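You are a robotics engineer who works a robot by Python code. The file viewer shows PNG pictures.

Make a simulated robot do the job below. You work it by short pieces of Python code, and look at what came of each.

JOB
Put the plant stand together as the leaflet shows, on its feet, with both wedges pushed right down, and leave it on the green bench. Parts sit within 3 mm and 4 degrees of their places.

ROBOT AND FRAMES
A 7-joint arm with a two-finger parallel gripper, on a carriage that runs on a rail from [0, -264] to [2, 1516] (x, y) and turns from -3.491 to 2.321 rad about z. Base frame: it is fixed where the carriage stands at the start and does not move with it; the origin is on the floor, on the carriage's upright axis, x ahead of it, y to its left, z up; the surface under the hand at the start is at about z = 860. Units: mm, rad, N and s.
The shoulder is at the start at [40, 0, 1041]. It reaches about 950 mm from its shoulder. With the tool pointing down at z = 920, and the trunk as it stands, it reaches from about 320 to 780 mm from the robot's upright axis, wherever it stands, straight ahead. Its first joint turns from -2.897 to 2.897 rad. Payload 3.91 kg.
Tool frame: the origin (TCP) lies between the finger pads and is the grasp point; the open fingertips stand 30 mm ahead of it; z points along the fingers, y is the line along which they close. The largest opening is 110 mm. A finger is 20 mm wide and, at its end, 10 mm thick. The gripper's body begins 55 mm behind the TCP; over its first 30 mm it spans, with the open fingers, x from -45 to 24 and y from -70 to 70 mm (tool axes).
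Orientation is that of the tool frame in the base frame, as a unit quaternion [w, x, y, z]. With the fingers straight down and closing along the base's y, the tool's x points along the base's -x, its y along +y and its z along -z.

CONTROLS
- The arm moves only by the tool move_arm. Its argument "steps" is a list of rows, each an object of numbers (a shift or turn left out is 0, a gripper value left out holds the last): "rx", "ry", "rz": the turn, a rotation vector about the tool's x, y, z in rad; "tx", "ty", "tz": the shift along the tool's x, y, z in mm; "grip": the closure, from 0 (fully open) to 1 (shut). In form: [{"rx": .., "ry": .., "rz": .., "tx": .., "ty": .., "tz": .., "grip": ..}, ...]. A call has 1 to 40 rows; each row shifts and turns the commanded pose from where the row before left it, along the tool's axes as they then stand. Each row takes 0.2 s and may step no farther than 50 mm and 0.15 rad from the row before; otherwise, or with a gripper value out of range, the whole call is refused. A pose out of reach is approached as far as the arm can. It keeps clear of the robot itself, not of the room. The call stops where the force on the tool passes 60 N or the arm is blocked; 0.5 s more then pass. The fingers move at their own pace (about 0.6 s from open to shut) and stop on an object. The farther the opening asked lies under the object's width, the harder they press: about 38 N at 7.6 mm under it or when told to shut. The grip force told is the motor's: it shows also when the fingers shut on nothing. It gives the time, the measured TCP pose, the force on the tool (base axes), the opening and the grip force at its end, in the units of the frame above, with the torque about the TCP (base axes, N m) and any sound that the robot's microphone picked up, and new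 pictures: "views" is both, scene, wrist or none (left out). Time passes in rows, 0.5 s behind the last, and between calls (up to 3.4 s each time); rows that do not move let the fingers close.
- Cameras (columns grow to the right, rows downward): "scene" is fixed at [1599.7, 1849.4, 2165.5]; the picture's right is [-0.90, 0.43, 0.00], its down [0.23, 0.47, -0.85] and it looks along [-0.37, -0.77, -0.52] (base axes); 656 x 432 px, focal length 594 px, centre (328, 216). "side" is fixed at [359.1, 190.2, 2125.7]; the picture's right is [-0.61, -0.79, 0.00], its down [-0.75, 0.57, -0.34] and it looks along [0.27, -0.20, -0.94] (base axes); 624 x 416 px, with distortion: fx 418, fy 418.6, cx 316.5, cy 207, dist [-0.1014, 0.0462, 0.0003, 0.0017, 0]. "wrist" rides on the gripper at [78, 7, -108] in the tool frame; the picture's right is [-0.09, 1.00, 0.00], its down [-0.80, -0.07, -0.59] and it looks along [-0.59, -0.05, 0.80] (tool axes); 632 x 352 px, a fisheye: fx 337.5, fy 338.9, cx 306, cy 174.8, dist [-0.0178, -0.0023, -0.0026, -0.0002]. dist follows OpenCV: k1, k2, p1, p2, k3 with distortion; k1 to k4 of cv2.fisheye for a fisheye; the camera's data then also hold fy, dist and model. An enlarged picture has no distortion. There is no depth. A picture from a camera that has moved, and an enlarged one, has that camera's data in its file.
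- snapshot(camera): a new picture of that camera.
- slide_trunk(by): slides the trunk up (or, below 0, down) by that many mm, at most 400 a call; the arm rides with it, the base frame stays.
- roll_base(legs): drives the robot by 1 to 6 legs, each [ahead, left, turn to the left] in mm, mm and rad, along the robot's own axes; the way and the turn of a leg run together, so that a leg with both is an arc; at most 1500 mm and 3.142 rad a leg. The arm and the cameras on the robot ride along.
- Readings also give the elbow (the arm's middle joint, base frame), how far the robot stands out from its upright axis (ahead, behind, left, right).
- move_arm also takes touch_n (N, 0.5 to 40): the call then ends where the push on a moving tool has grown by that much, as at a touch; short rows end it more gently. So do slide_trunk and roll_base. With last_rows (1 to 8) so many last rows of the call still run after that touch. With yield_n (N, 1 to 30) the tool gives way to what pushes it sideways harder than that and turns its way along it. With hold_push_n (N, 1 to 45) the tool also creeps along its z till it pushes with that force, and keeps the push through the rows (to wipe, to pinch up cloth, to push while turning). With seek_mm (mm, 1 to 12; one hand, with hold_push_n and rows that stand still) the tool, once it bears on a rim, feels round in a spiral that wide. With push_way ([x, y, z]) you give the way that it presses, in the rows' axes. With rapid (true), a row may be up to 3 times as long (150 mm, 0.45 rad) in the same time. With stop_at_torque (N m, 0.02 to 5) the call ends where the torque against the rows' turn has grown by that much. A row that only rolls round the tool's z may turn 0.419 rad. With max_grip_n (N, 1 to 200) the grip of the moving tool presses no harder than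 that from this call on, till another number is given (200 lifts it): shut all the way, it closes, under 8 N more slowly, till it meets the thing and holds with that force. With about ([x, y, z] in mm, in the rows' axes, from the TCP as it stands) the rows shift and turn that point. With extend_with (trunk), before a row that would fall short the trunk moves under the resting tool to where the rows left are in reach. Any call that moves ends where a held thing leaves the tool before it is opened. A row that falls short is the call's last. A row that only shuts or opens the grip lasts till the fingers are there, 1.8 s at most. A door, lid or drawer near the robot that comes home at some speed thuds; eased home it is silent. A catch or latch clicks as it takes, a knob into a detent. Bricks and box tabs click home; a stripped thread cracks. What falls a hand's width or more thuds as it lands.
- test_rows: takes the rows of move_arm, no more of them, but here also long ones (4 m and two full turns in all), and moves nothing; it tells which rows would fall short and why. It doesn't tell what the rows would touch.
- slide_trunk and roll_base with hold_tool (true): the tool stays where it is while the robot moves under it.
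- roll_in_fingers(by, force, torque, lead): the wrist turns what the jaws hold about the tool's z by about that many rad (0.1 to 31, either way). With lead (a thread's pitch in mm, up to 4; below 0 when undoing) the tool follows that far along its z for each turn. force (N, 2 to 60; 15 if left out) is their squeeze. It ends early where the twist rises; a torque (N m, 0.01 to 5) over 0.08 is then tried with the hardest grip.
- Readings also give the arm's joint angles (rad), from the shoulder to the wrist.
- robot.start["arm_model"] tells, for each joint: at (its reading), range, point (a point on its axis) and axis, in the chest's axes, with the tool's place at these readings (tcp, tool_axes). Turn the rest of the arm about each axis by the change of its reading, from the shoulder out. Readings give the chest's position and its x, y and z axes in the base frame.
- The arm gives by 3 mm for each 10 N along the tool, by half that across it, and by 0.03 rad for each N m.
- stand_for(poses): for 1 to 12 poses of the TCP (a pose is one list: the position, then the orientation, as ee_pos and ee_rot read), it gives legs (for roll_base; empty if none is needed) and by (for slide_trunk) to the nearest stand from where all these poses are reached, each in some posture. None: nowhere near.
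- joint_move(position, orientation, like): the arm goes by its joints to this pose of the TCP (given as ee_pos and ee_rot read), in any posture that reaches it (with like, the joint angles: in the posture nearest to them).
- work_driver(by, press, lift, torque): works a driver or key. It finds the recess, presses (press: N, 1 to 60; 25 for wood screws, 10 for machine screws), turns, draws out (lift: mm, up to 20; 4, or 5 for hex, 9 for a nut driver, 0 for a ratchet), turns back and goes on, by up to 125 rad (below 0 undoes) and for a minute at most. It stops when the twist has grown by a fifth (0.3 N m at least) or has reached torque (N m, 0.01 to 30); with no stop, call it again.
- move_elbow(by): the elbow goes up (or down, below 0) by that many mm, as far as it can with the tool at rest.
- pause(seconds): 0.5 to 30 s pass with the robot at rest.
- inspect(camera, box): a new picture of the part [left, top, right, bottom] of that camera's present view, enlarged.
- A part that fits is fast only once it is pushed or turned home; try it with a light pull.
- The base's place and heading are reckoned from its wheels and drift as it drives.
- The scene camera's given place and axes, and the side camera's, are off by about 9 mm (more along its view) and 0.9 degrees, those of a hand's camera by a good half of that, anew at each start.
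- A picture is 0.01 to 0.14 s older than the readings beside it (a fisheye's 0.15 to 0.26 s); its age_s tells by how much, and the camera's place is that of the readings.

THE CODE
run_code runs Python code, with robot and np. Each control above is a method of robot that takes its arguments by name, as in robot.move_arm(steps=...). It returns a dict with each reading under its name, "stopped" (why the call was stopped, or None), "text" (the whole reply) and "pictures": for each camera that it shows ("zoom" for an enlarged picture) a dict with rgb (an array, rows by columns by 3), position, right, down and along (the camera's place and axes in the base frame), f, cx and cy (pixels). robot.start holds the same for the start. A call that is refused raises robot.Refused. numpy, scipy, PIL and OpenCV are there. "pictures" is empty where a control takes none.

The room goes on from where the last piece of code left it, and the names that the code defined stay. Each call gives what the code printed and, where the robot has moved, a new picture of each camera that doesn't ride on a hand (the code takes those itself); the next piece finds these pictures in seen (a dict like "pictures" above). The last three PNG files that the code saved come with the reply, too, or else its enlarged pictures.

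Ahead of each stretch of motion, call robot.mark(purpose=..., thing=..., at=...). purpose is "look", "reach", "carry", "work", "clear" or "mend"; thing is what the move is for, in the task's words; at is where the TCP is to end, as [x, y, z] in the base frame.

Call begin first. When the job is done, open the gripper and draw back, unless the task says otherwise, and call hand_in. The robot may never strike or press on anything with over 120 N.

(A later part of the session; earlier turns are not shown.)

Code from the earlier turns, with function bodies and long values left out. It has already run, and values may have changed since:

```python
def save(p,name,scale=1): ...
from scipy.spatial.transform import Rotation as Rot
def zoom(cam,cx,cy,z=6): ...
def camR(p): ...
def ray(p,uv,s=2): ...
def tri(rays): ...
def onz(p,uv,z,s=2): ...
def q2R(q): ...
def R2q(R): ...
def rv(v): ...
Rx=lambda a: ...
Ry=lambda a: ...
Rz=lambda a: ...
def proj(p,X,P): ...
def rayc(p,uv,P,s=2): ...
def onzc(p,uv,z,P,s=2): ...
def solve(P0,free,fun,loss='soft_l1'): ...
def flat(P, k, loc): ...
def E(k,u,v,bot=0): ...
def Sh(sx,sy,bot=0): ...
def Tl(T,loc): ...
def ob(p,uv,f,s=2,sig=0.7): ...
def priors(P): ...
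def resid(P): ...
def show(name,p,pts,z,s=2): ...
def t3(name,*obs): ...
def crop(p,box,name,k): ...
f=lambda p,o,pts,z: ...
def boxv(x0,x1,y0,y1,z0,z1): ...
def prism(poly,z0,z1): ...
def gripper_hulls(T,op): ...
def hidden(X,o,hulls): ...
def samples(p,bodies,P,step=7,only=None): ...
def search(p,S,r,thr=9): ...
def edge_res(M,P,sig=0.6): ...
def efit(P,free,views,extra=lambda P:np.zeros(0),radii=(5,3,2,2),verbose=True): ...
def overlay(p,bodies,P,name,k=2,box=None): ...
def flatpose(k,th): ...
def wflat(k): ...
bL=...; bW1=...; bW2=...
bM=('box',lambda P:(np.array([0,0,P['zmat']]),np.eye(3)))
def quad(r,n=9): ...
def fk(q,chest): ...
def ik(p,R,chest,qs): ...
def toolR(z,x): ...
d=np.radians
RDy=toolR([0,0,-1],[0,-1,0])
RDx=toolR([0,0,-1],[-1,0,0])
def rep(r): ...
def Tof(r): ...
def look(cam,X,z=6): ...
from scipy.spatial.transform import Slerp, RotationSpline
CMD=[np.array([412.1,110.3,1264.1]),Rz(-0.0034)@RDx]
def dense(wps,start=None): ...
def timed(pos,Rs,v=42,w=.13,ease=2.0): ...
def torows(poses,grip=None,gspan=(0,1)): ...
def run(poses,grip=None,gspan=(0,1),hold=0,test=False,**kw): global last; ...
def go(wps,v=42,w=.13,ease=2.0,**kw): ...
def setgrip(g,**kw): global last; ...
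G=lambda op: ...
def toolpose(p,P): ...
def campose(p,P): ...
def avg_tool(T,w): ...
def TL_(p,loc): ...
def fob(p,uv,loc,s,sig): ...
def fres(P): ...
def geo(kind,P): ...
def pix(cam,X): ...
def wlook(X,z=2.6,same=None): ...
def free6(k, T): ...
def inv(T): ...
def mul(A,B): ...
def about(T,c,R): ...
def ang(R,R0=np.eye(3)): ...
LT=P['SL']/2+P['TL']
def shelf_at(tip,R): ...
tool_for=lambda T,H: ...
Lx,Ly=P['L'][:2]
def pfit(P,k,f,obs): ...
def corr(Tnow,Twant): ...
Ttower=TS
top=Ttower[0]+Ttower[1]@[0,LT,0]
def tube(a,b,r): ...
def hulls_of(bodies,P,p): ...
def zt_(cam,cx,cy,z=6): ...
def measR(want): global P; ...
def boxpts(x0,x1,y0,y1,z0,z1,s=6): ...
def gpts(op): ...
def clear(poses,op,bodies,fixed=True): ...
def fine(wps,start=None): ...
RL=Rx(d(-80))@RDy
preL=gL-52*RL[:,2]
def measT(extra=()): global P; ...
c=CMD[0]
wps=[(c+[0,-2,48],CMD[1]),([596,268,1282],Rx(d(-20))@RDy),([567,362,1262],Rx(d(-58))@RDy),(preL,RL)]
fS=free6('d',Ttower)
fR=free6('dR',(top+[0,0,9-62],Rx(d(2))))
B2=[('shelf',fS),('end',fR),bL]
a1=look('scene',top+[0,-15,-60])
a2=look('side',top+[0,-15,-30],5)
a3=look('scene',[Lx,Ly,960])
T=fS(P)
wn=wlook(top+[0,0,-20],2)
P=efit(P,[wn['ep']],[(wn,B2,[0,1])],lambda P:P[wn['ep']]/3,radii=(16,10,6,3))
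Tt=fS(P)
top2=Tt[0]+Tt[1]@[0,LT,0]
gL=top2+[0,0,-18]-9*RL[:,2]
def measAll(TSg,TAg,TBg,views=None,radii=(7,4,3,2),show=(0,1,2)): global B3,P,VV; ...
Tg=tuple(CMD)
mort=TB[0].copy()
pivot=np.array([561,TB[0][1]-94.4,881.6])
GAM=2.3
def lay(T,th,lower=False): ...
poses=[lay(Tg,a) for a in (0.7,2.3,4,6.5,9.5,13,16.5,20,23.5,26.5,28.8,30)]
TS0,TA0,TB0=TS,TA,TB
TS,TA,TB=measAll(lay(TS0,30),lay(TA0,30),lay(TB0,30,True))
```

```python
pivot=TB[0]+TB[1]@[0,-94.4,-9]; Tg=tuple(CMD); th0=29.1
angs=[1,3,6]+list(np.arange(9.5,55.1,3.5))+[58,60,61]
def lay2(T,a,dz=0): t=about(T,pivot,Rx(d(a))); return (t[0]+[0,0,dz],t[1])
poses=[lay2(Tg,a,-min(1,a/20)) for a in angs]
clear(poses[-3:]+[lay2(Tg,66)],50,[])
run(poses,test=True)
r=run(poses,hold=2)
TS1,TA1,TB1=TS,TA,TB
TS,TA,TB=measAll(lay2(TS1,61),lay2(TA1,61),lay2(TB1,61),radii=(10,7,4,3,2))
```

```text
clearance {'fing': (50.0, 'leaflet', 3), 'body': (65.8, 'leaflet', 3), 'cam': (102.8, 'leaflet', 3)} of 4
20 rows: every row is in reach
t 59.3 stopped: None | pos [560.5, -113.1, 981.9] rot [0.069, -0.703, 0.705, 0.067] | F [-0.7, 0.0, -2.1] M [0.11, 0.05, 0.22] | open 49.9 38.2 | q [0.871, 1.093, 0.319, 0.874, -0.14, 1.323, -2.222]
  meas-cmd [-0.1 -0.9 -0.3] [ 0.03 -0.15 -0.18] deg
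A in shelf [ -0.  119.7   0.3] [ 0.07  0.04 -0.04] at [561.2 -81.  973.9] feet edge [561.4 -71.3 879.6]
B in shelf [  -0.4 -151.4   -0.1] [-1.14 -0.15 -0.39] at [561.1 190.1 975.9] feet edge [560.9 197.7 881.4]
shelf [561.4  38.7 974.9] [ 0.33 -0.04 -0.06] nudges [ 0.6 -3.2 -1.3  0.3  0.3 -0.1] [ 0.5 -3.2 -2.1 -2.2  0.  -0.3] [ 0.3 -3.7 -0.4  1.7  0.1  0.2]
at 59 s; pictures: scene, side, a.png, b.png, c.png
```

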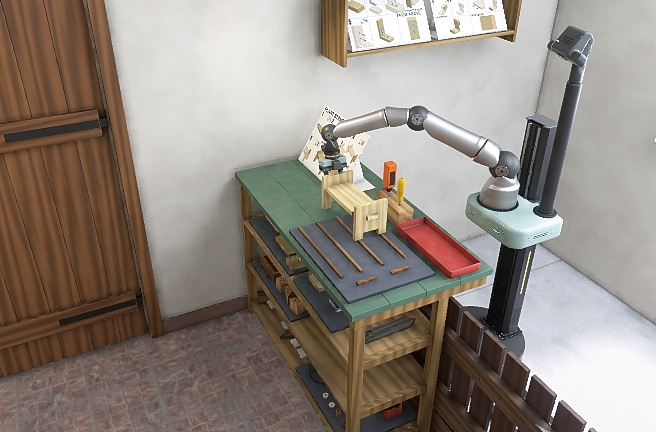

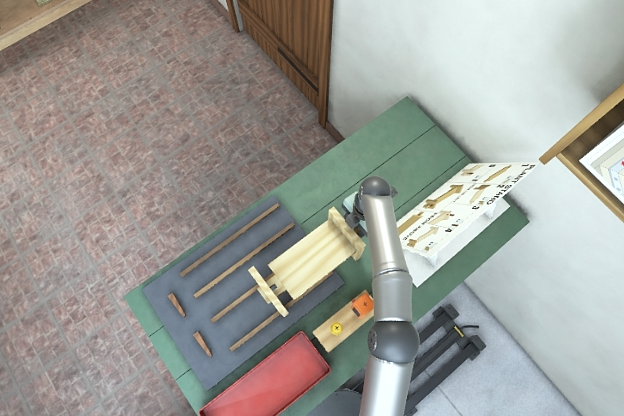

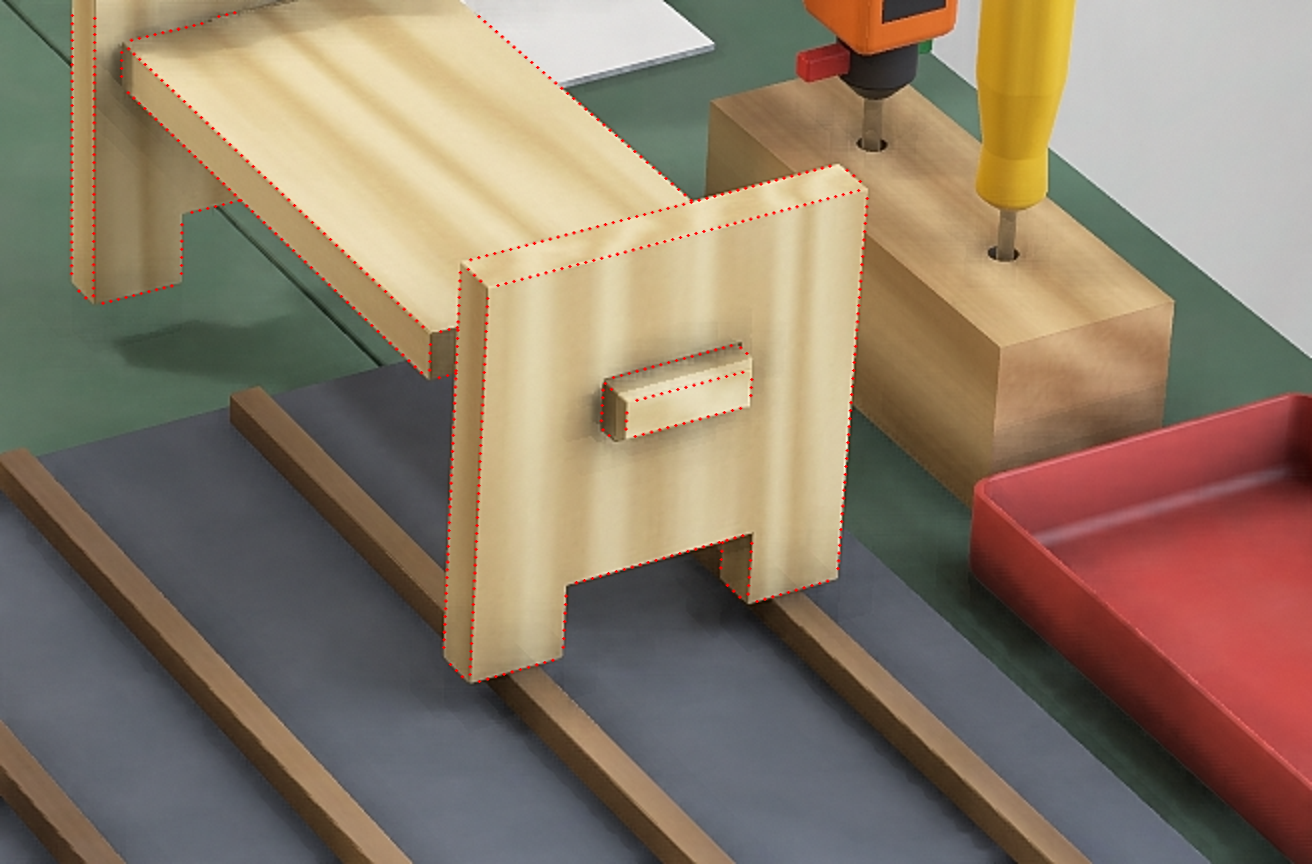

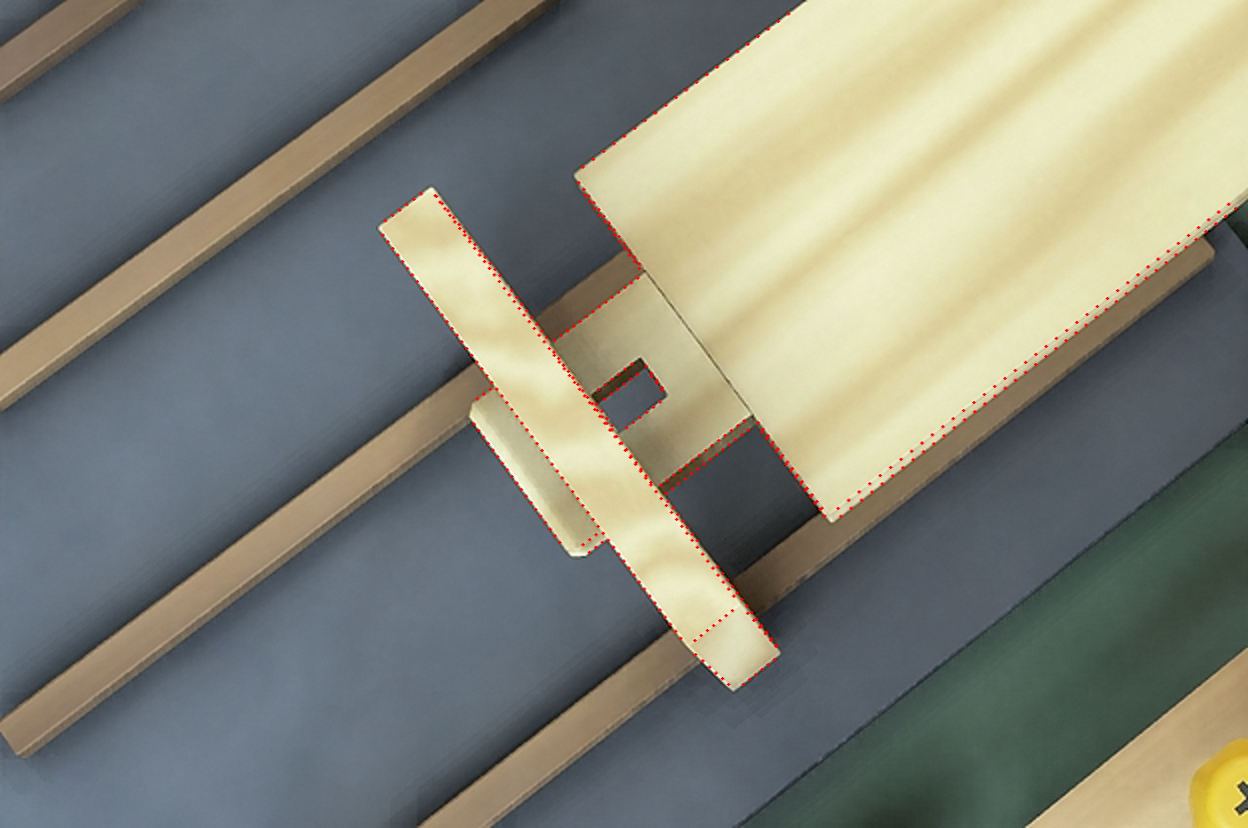

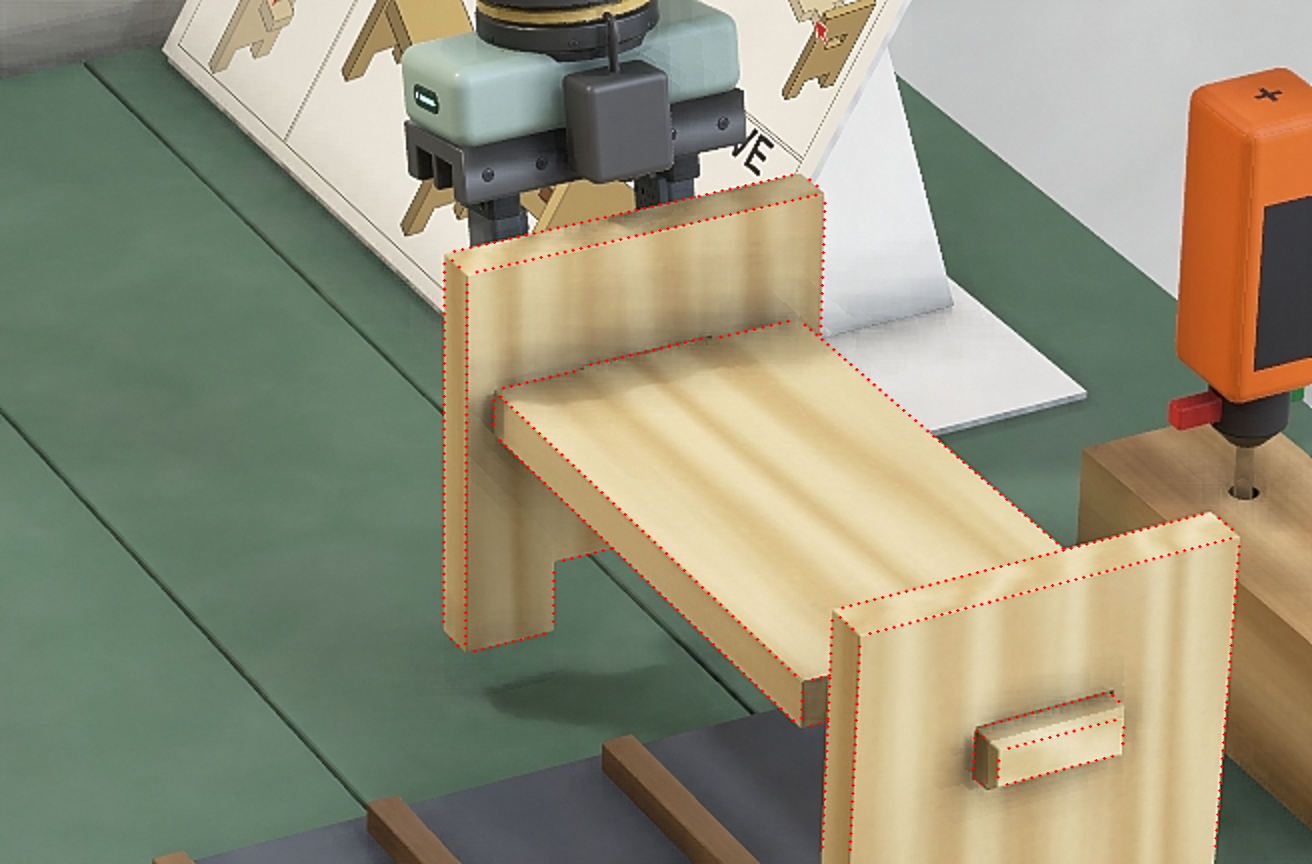

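```python
pivot=np.array([561,184,881.5]); Tg=tuple(CMD)
poses=[lay2(Tg,a) for a in (0.6,1.6,2.6,3.4,3.9,4.2,4.4)]
r=run(poses,hold=3,touch_n=5)
TS1,TA1,TB1=TS,TA,TB
TS,TA,TB=measAll(lay2(TS1,4.3),lay2(TA1,4.3),lay2(TB1,3),radii=(7,4,3,2),show=(0,2))
```

```text
t 61.6 stopped: None | pos [560.1, -120.2, 959.5] rot [0.095, -0.699, 0.702, 0.095] | F [0.9, 0.8, -2.4] M [0.07, 0.07, -0.03] | open 49.9 38.4 | q [0.881, 1.189, 0.339, 0.754, -0.113, 1.403, -2.257]
  meas-cmd [-0.5 -1.2  0.3] [ 0.05  0.03 -0.24] deg
A in shelf [ -0.  119.5   0.3] [ 0.07  0.17 -0.14] at [561.3 -86.9 954.6] feet edge [561.5 -70.4 861.2]
B in shelf [  -0.5 -151.5   -0.2] [-0.74  0.14 -0.43] at [561.1 183.3 976.3] feet edge [561.3 198.4 882.7]
shelf [561.4  32.2 964.2] [ 4.49  0.01 -0.06] nudges [ 0.1  0.2  0.5 -0.1  0.  -0. ] [ 0.   0.3  0.8 -0.2 -0.1  0.1] [-0.  -1.8  0.2  1.6 -0.2  0. ]
at 62 s; pictures: scene, side, a.png, b.png
```

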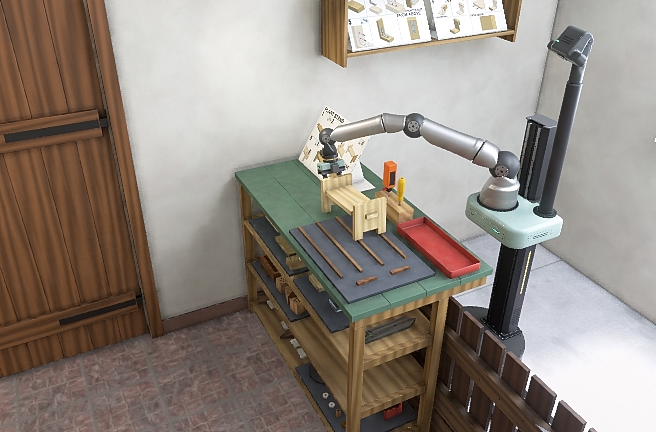

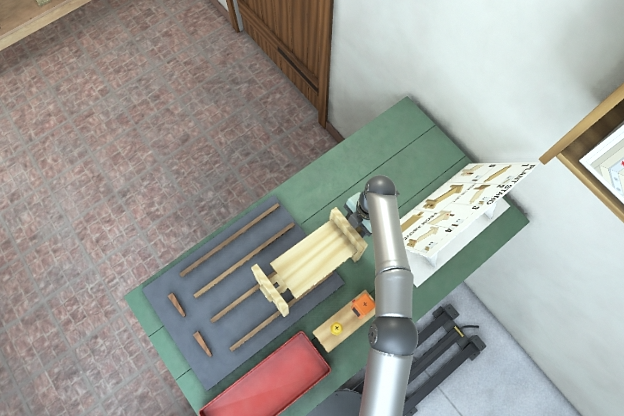

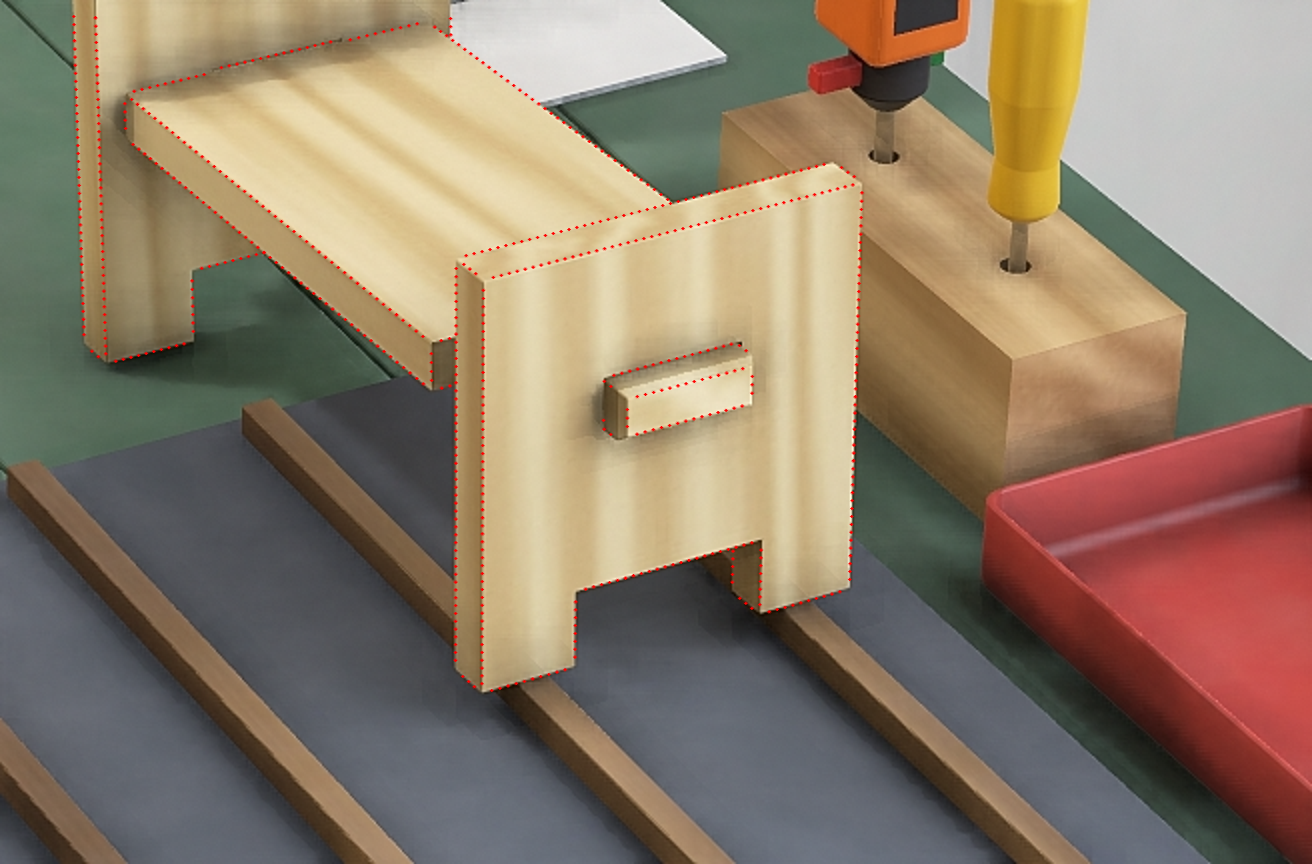

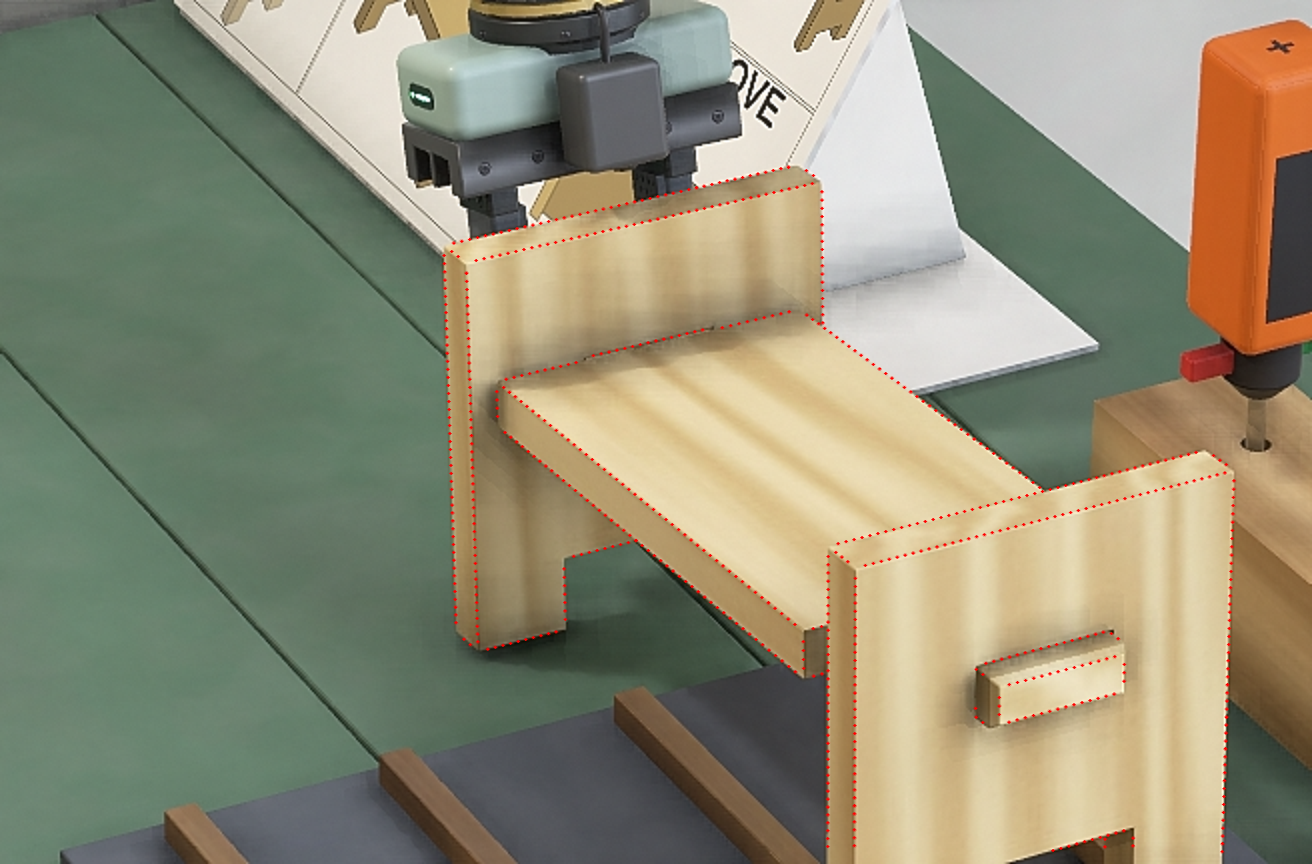

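```python
r=run([lay2(tuple(CMD),.15),lay2(tuple(CMD),.3)],hold=2)
robot.mark(purpose='clear',thing='plant stand',at=(CMD[0]-55*CMD[1][:,2]).tolist())
setgrip(G(70))
r=go([(CMD[0]-55*CMD[1][:,2],CMD[1])],v=25,ease=1)
TS,TA,TB=measAll(TS,TA,TB,radii=(7,4,3,2),show=(2,))
hole=TS[0]+TS[1]@[0,135,-9]; print('hole',hole)
wo=wlook(hole,2.6); P=efit(P,[wo['ep']],[(wo,B3,[0,1])],lambda P:P[wo['ep']]/3,radii=(20,12,6,3)); print(toolpose(wo,P)[0],CMD[0],ang(toolpose(wo,P)[1],CMD[1]))
overlay(wo,B3,P,'b.png')
```

```text
t 62.5 stopped: None | pos [559.6, -118.5, 958.0] rot [0.097, -0.699, 0.702, 0.097] | F [0.7, 0.0, -2.4] M [0.16, 0.03, 0.01] | open 49.9 38.1 | q [0.883, 1.192, 0.34, 0.75, -0.112, 1.407, -2.258]
  meas-cmd [-1.   0.9  0.4] [ 0.07  0.03 -0.24] deg
t 63.1 stopped: None | pos [559.7, -118.5, 958.1] rot [0.097, -0.699, 0.702, 0.097] | F [0.1, 0.0, 1.3] M [0.0, -0.01, 0.04] | open 69.7 0.1 | q [0.881, 1.194, 0.34, 0.747, -0.112, 1.408, -2.258]
t 64.4 stopped: None | pos [558.3, -134.0, 1012.1] rot [0.097, -0.699, 0.702, 0.097] | F [-0.5, -0.7, 0.8] M [0.03, -0.01, 0.04] | open 69.7 0.1 | q [0.876, 1.189, 0.34, 0.6, -0.108, 1.557, -2.267]
  meas-cmd [-2.3  0.3  1.6] [ 0.07  0.03 -0.24] deg
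A in shelf [ -0.  119.5  -0.5] [ 0.05  0.14 -0.13] at [561.2 -86.6 952.4] feet edge [561.3 -69.1 859.2]
B in shelf [  -0.4 -151.7   -0.1] [-1.52  0.14 -0.43] at [561.1 183.5 976.3] feet edge [561.2 198.4 882.7]
shelf [561.4  32.4 962.6] [ 5.14  0.05 -0.07] nudges [-0.1  0.2 -1.6  0.7  0.  -0. ] [-0.1  0.3 -2.2  0.6  0.1 -0. ] [ 0.   0.2 -0.  -0.1  0.  -0. ]
hole [ 561.2  -102.81  959.48]
n 309 med|e| px 0.11 [309]
  e14 [ 1.84 -2.55 -1.49  0.03 -0.09  0.03] +- [0.12 0.12 0.08 0.06 0.06 0.06]
[ 559.98 -136.42 1011.45] [ 560.57 -134.31 1010.54] [ 0.13 -0.15 -0.2 ]
at 64 s; pictures: scene, side, a.png, b.png
```

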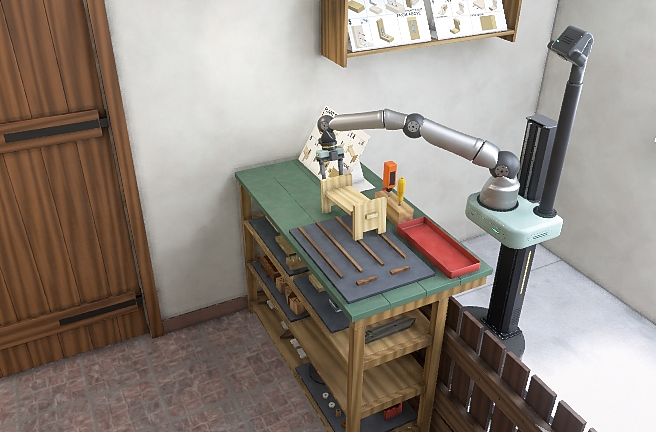

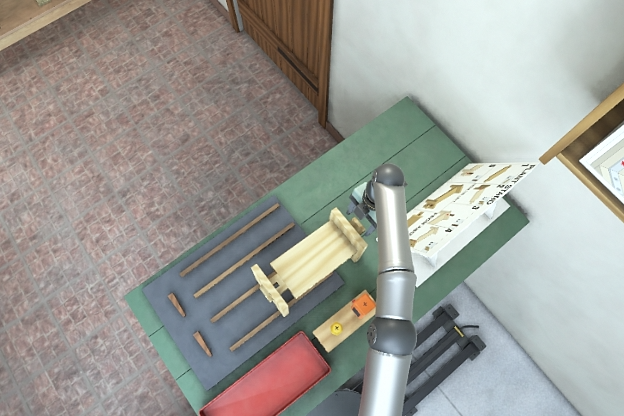

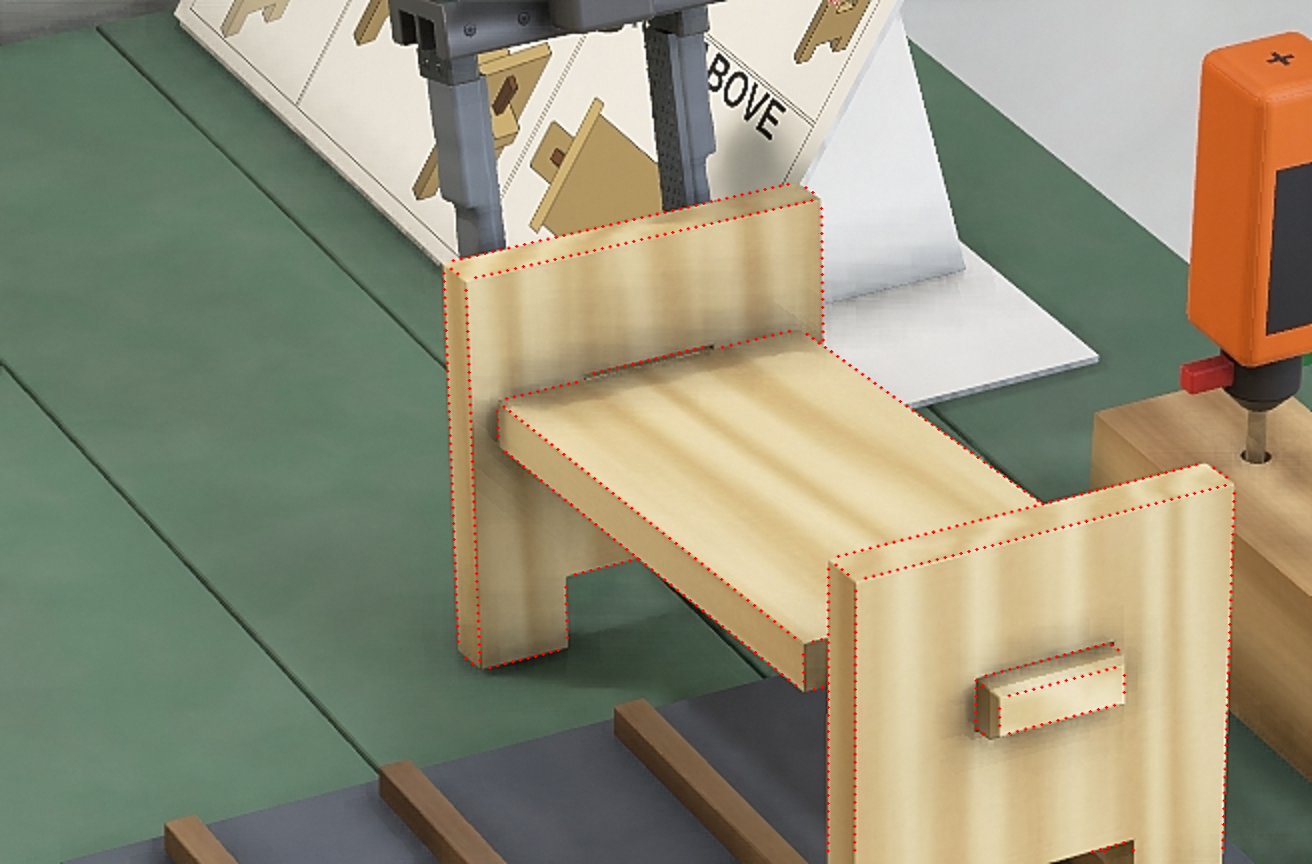

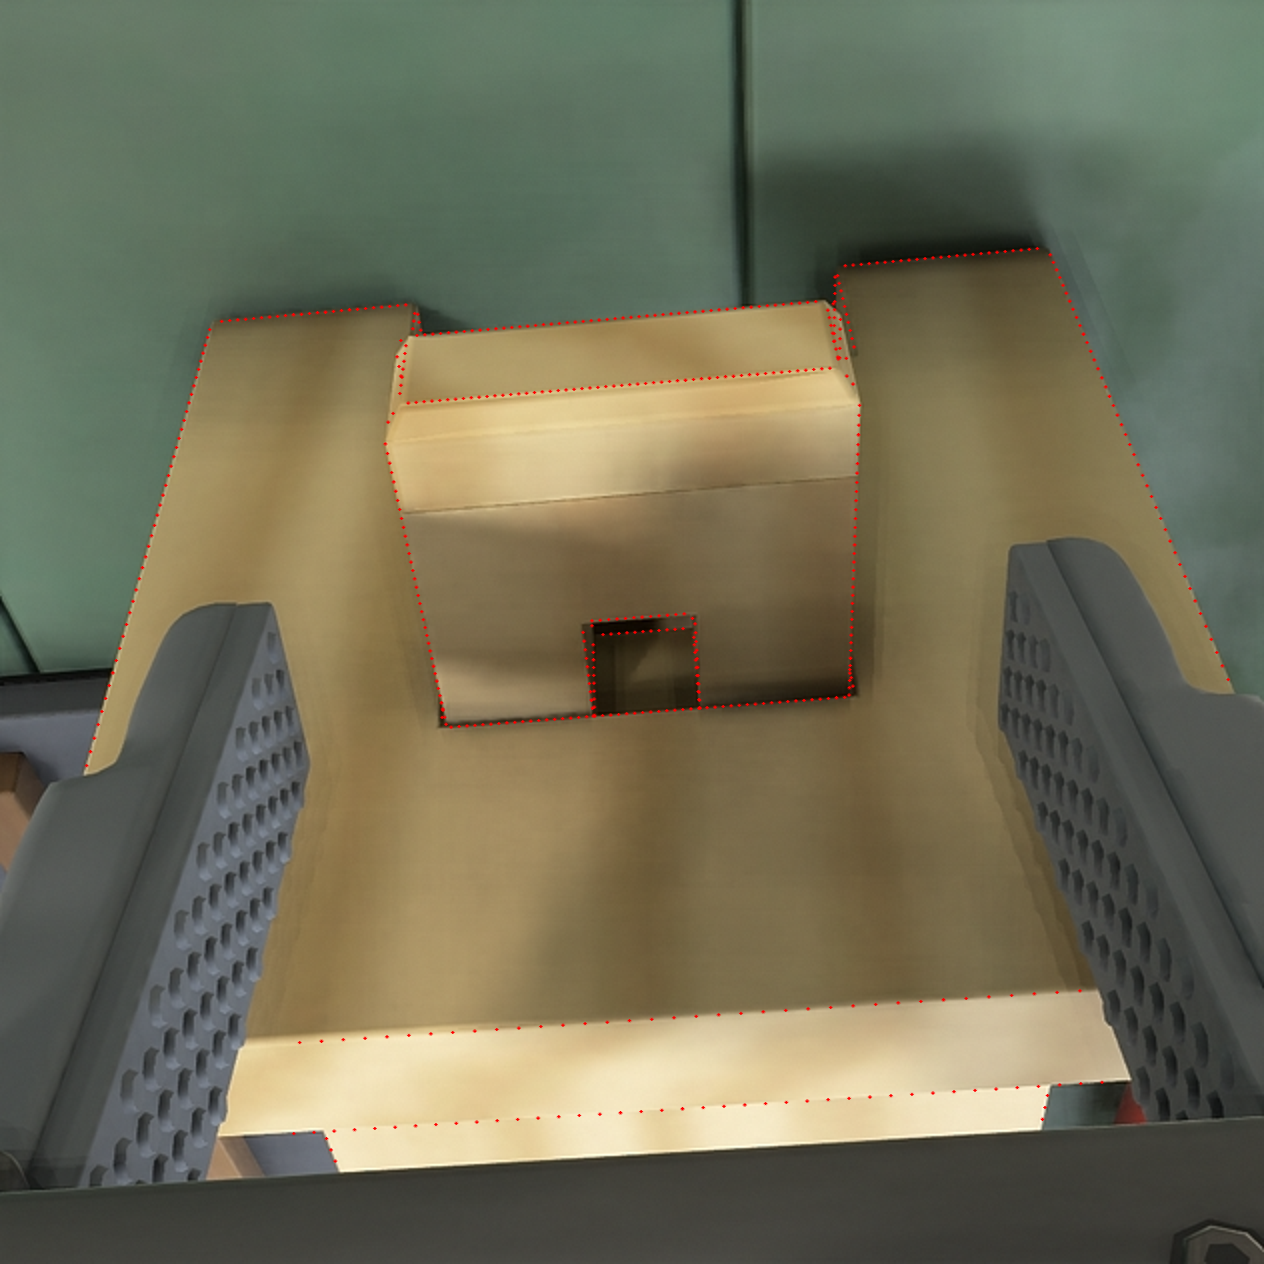

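```python
CMD[0]=toolpose(wo,P)[0].copy()
STAND=[('shelf',lambda P,T=TS:T),('end',lambda P,T=TA:T),('end',lambda P,T=TB:T)]
RW=Ry(d(45))@RDx; print(RW.round(2))
corner=np.array([P['W2'][0]-2.7,P['W2'][1],P['zmat']+1.6]); gW=corner+10*RW[:,0]-30*RW[:,2]; preW=gW+[8,0,30]; print(gW)
mid=lambda A,B,t: Slerp([0,1],Rot.from_matrix([A,B]))(t).as_matrix()
wps=[([562,-100,1075],mid(CMD[1],RW,.12)),([575,150,1105],mid(CMD[1],RW,.5)),([612,380,1020],mid(CMD[1],RW,.9)),(preW,RW)]
clear(fine(wps),70,STAND+[bW1,bW2]); go(wps+[(gW,RW)],test=True)
```

```text
[[-0.71  0.   -0.71]
 [ 0.    1.    0.  ]
 [ 0.71  0.   -0.71]]
[622.68 429.16 899.25]
clearance {'fing': (6.4, 'end1', 2), 'body': (54.9, 'wedge3', 58), 'cam': (99.3, 'end1', 1)} of 59
20 rows: would fall short: row 17, 18 (row 17: joint 6 at its end (1 is at the shoulder); short by 4.0 mm and 0.017 rad; another posture of the arm reaches the last pose; with extend_with the robot looks for a place from which the rows are in reach)
at 64 s; pictures: scene, side
```

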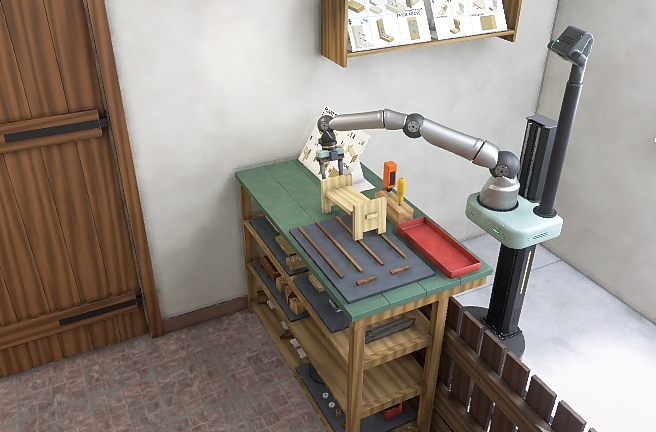

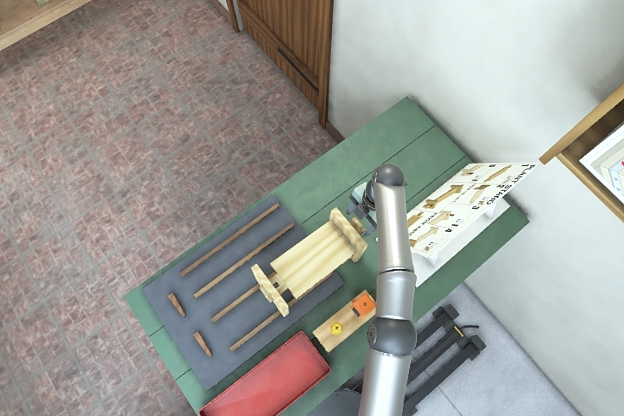

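```python
RW=Ry(d(43))@RDx
gW=corner+10*RW[:,0]-30*RW[:,2]; preW=gW+[-4,0,24]
wps=[([560,-132,1062],mid(CMD[1],RW,.05)),([562,-50,1105],mid(CMD[1],RW,.2)),([575,170,1105],mid(CMD[1],RW,.5)),([605,385,1015],mid(CMD[1],RW,.85)),(preW,RW)]
clear(fine(wps),70,STAND+[bW1,bW2]); t=go(wps+[(gW,RW)],test=True)
if 'every row' in t['text']:
    robot.mark(purpose='reach',thing='first wedge',at=preW.tolist())
    r=go(wps,grip=G(40),gspan=(.3,1))
    wp=wlook([585,429,880],2.6); BW=[bW2,bW1,bM]
    P=efit(P,[wp['ep']],[(wp,BW,[0])],lambda P:quad(P[wp['ep']]/[3,3,2,.3,.3,.3]),radii=(24,14,7,3)); print(toolpose(wp,P)[0],CMD[0],ang(toolpose(wp,P)[1],CMD[1]))
    overlay(wp,BW,P,'b.png')
    a1=look('scene',[600,429,900]); overlay(a1,BW,P,'a.png')
```

```text
clearance {'fing': (15.5, 'end1', 2), 'body': (51.8, 'wedge3', 57), 'cam': (103.3, 'end1', 1)} of 59
20 rows: every row is in reach
t 68.8 stopped: None | pos [618.2, 431.0, 925.8] rot [-0.367, 0.001, 0.93, -0.001] | F [0.3, -0.2, 0.1] M [-0.01, 0.0, 0.02] | open 39.7 0.0 | q [-0.14, 1.36, 0.044, 0.597, 0.075, 1.929, 0.169]
  meas-cmd [0.5 1.8 2.1] [-0.15  0.07 -0.06] deg
n 113 med|e| px 0.05 [113]
  e15 [ 1.3  -0.24  2.13 -0.01  0.09  0.24] +- [0.22 0.25 0.56 0.3  0.27 0.08]
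[619.98 430.44 927.75] [617.68 429.16 923.72] [-0.15  0.09  0.18]
at 69 s; pictures: scene, side, b.png, a.png
```

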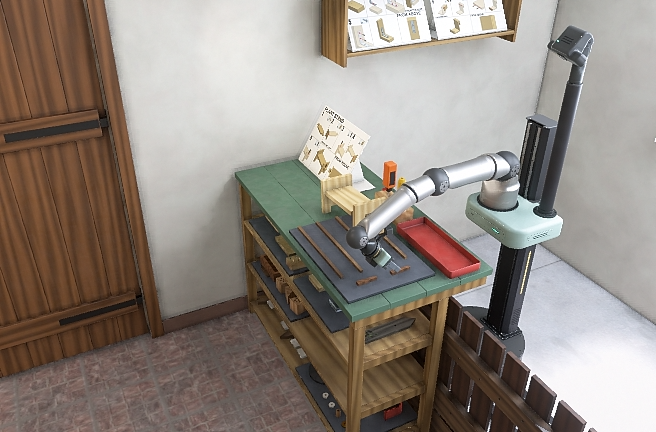

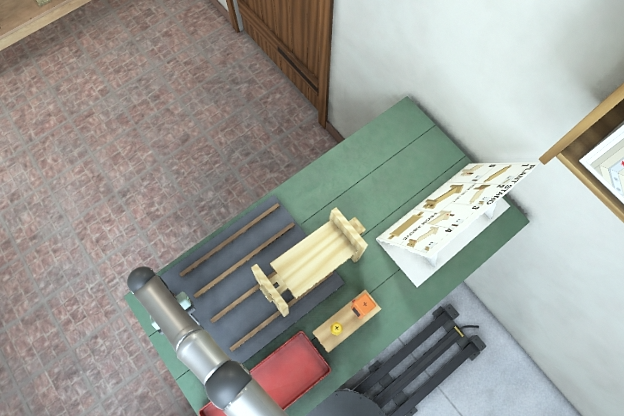

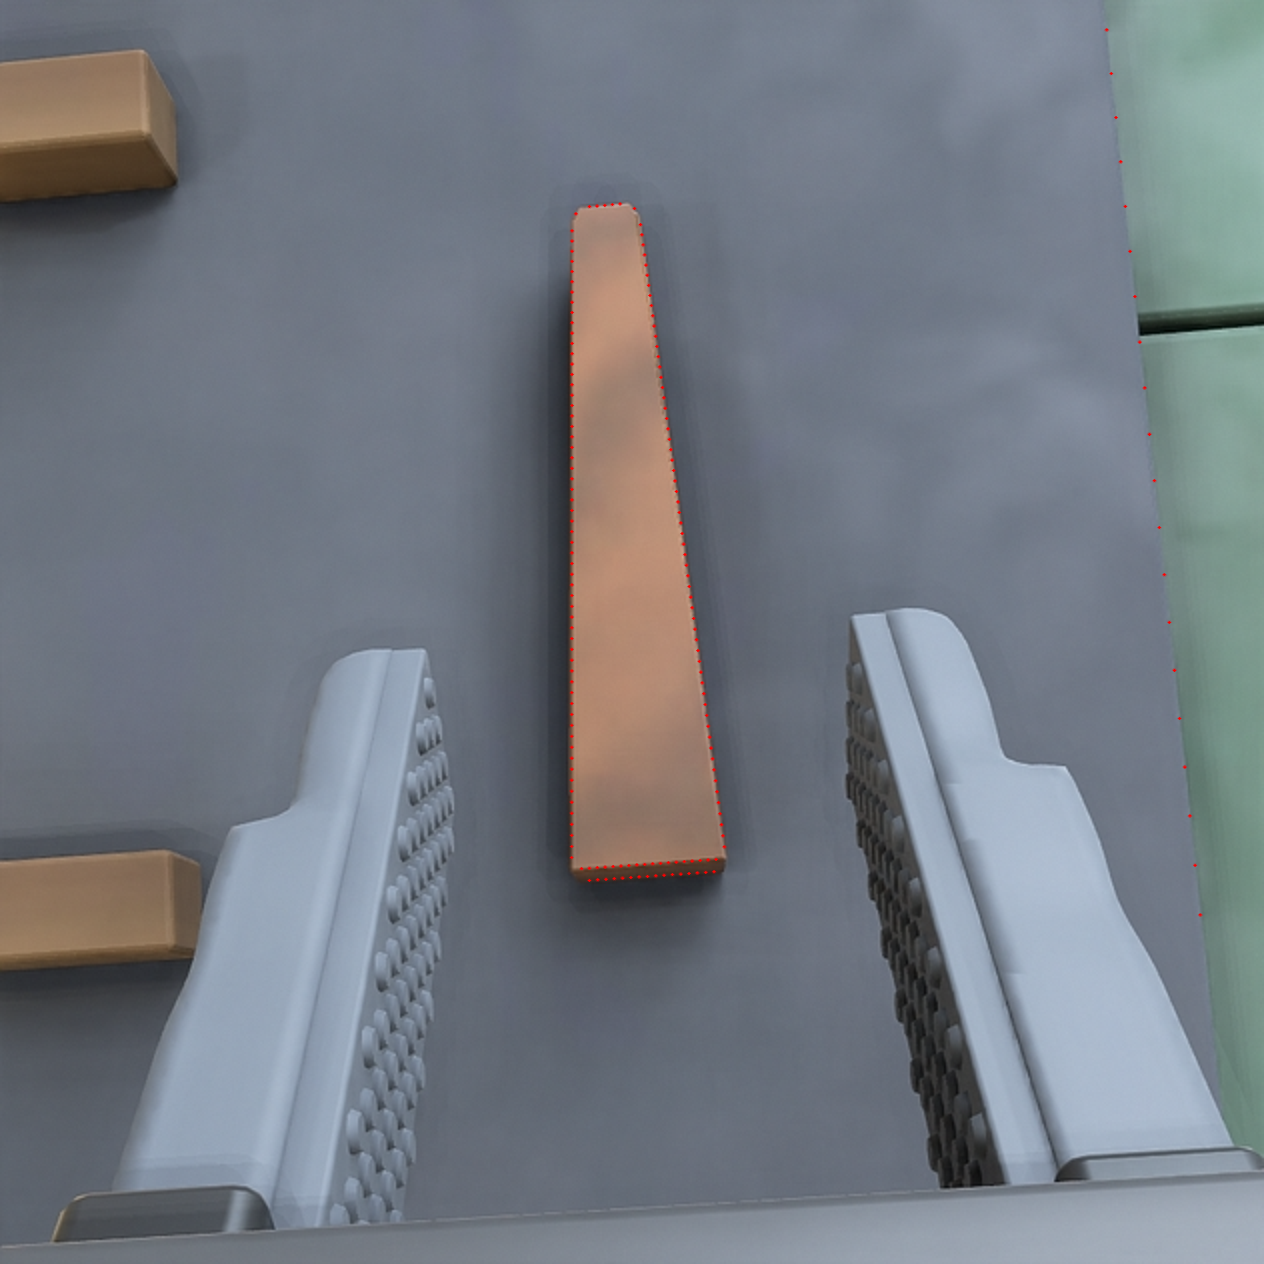

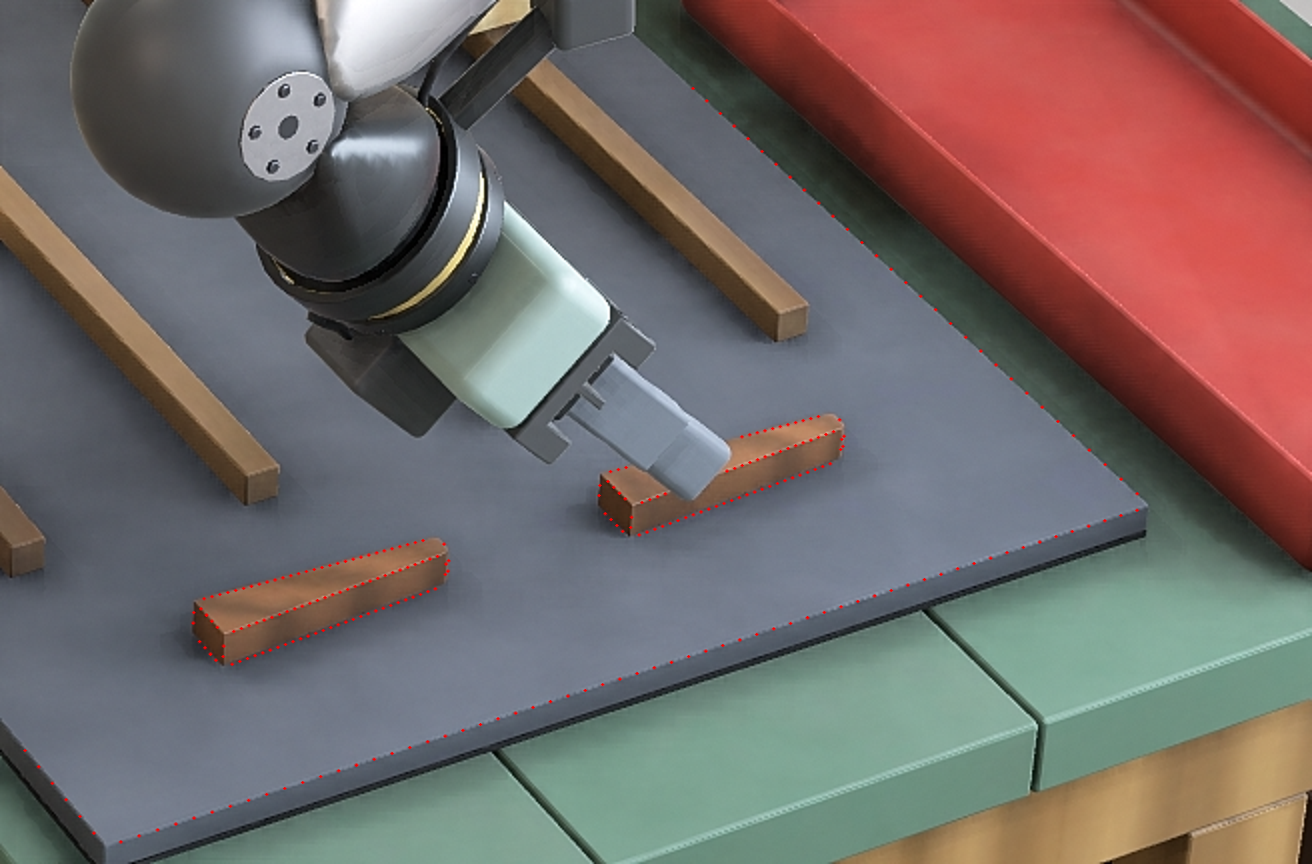

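```python
CMD[0]=toolpose(wp,P)[0].copy()
robot.mark(purpose='reach',thing='first wedge',at=gW.tolist())
r=go([(gW+[0,0,.3],RW)],v=10,ease=1,touch_n=3)
setgrip(1)
wq=wlook([585,429,880],2.6)
P=efit(P,[wq['ep']],[(wq,BW,[0,2])],lambda P:quad(P[wq['ep']]/[3,3,1.5,.3,.3,.3]),radii=(20,12,6,3)); print(toolpose(wq,P)[0],CMD[0],ang(toolpose(wq,P)[1],CMD[1]))
a1=look('scene',[600,429,900]); fW=free6('dW',bW2[1](P)); P=efit(P,['dW'],[(a1,[('wedge',fW)])],lambda P:quad(P['dW']/[1,2,.1,.1,.1,3]),radii=(4,3,2))
HW=mul(inv(toolpose(wq,P)),bW2[1](P)); print('wedge in hand',HW[0],ang(HW[1],RW.T))
overlay(wq,BW,P,'a.png')
robot.mark(purpose='carry',thing='first wedge',at=(CMD[0]+[-8,0,25]).tolist())
r=go([(CMD[0]+[-8,0,25],CMD[1])],v=9,ease=2)
wr=wlook(mul(tuple(CMD),HW)[0]+[-26,0,5],2.6); fW=free6('dW',mul(toolpose(wr,P),HW))
P=efit(P,['dW'],[(wr,[('wedge',fW)])],lambda P:P['dW']/2,radii=(8,5,3)); overlay(wr,[('wedge',fW)],P,'b.png')
```

```text
t 70.7 stopped: stopped in row 4: the force on the tool changed by as much as was asked; the commanded pose now lies on the row's line, as far along as the tool got | pos [620.2, 429.8, 900.9] rot [-0.366, -0.001, 0.931, -0.001] | F [1.0, 0.1, 0.8] M [0.04, 0.01, -0.04] | open 39.7 0.0 | q [-0.138, 1.414, 0.044, 0.557, 0.072, 1.915, 0.162]
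t: 70.7
ee_pos: [620.2, 429.8, 900.9]
ee_rot: [-0.366, -0.001, 0.931, -0.001]
ft_force: [1.0, 0.1, 0.8]
wrist_torque: [0.04, 0.01, -0.04]
opening: 39.7
gripper_force: 0.0
joint angles: [-0.138, 1.414, 0.044, 0.557, 0.072, 1.915, 0.162]
elbow: [418.8, 372.8, 1156.8]
joints allow a turn about the tool's z of: [2.967, -3.316]
trunk travel left (down, up): [-578.0, 12.0]
robot x, y, heading: [1.2, 318.5, 0.008]
stands out: [819.0, 209.0, 1408.0, 793.0]
chest position: [0.2, 318.3, 1132.6]
chest axes: [[1.0, 0.0034, 0.0], [-0.0034, 1.0, 0.0], [0.0, 0.0, 1.0]]
stopped in row 4: the force on the tool changed by as much as was asked; the commanded pose now lies on the row's line, as far along as the tool got
  meas-cmd [0. 0. 0.] [0. 0. 0.] deg
t 71.2 stopped: None | pos [619.5, 430.1, 899.9] rot [-0.366, -0.001, 0.931, -0.001] | F [0.1, 0.3, 0.4] M [0.02, 0.02, 0.01] | open 16.9 38.4 | q [-0.14, 1.417, 0.044, 0.548, 0.073, 1.92, 0.164]
n 131 med|e| px 0.11 [131]
  e16 [ 1.84 -0.07  0.39 -0.2   0.36  0.19] +- [0.12 0.12 0.51 0.26 0.28 0.08]
[622.04 429.43 900.54] [620.2 429.8 900.9] [-0.25  0.34  0.14]
n 34 med|e| px 0.25 [34]
  dW [-0.46 -1.2   0.01 -0.02 -0.01 -0.62] +- [0.49 0.49 0.1  0.1  0.1  0.55]
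wedge in hand [-9.36 -0.08 25.71] [-0.37 -0.26 -0.06]
t 72.6 stopped: None | pos [611.5, 428.2, 923.9] rot [-0.366, -0.001, 0.931, -0.001] | F [0.2, -0.2, 0.5] M [-0.02, 0.02, 0.02] | open 16.9 37.3 | q [-0.138, 1.316, 0.045, 0.693, 0.073, 1.874, 0.164]
  meas-cmd [-0.7 -1.6 -2. ] [ 0. -0. -0.] deg
n 123 med|e| px 0.1 [123]
  dW [ 0.04  0.09  0.27  0.43 -0.5  -0.04] +- [0.12 0.2  0.62 1.95 0.46 0.08]
at 73 s; pictures: scene, side, a.png, b.png
```

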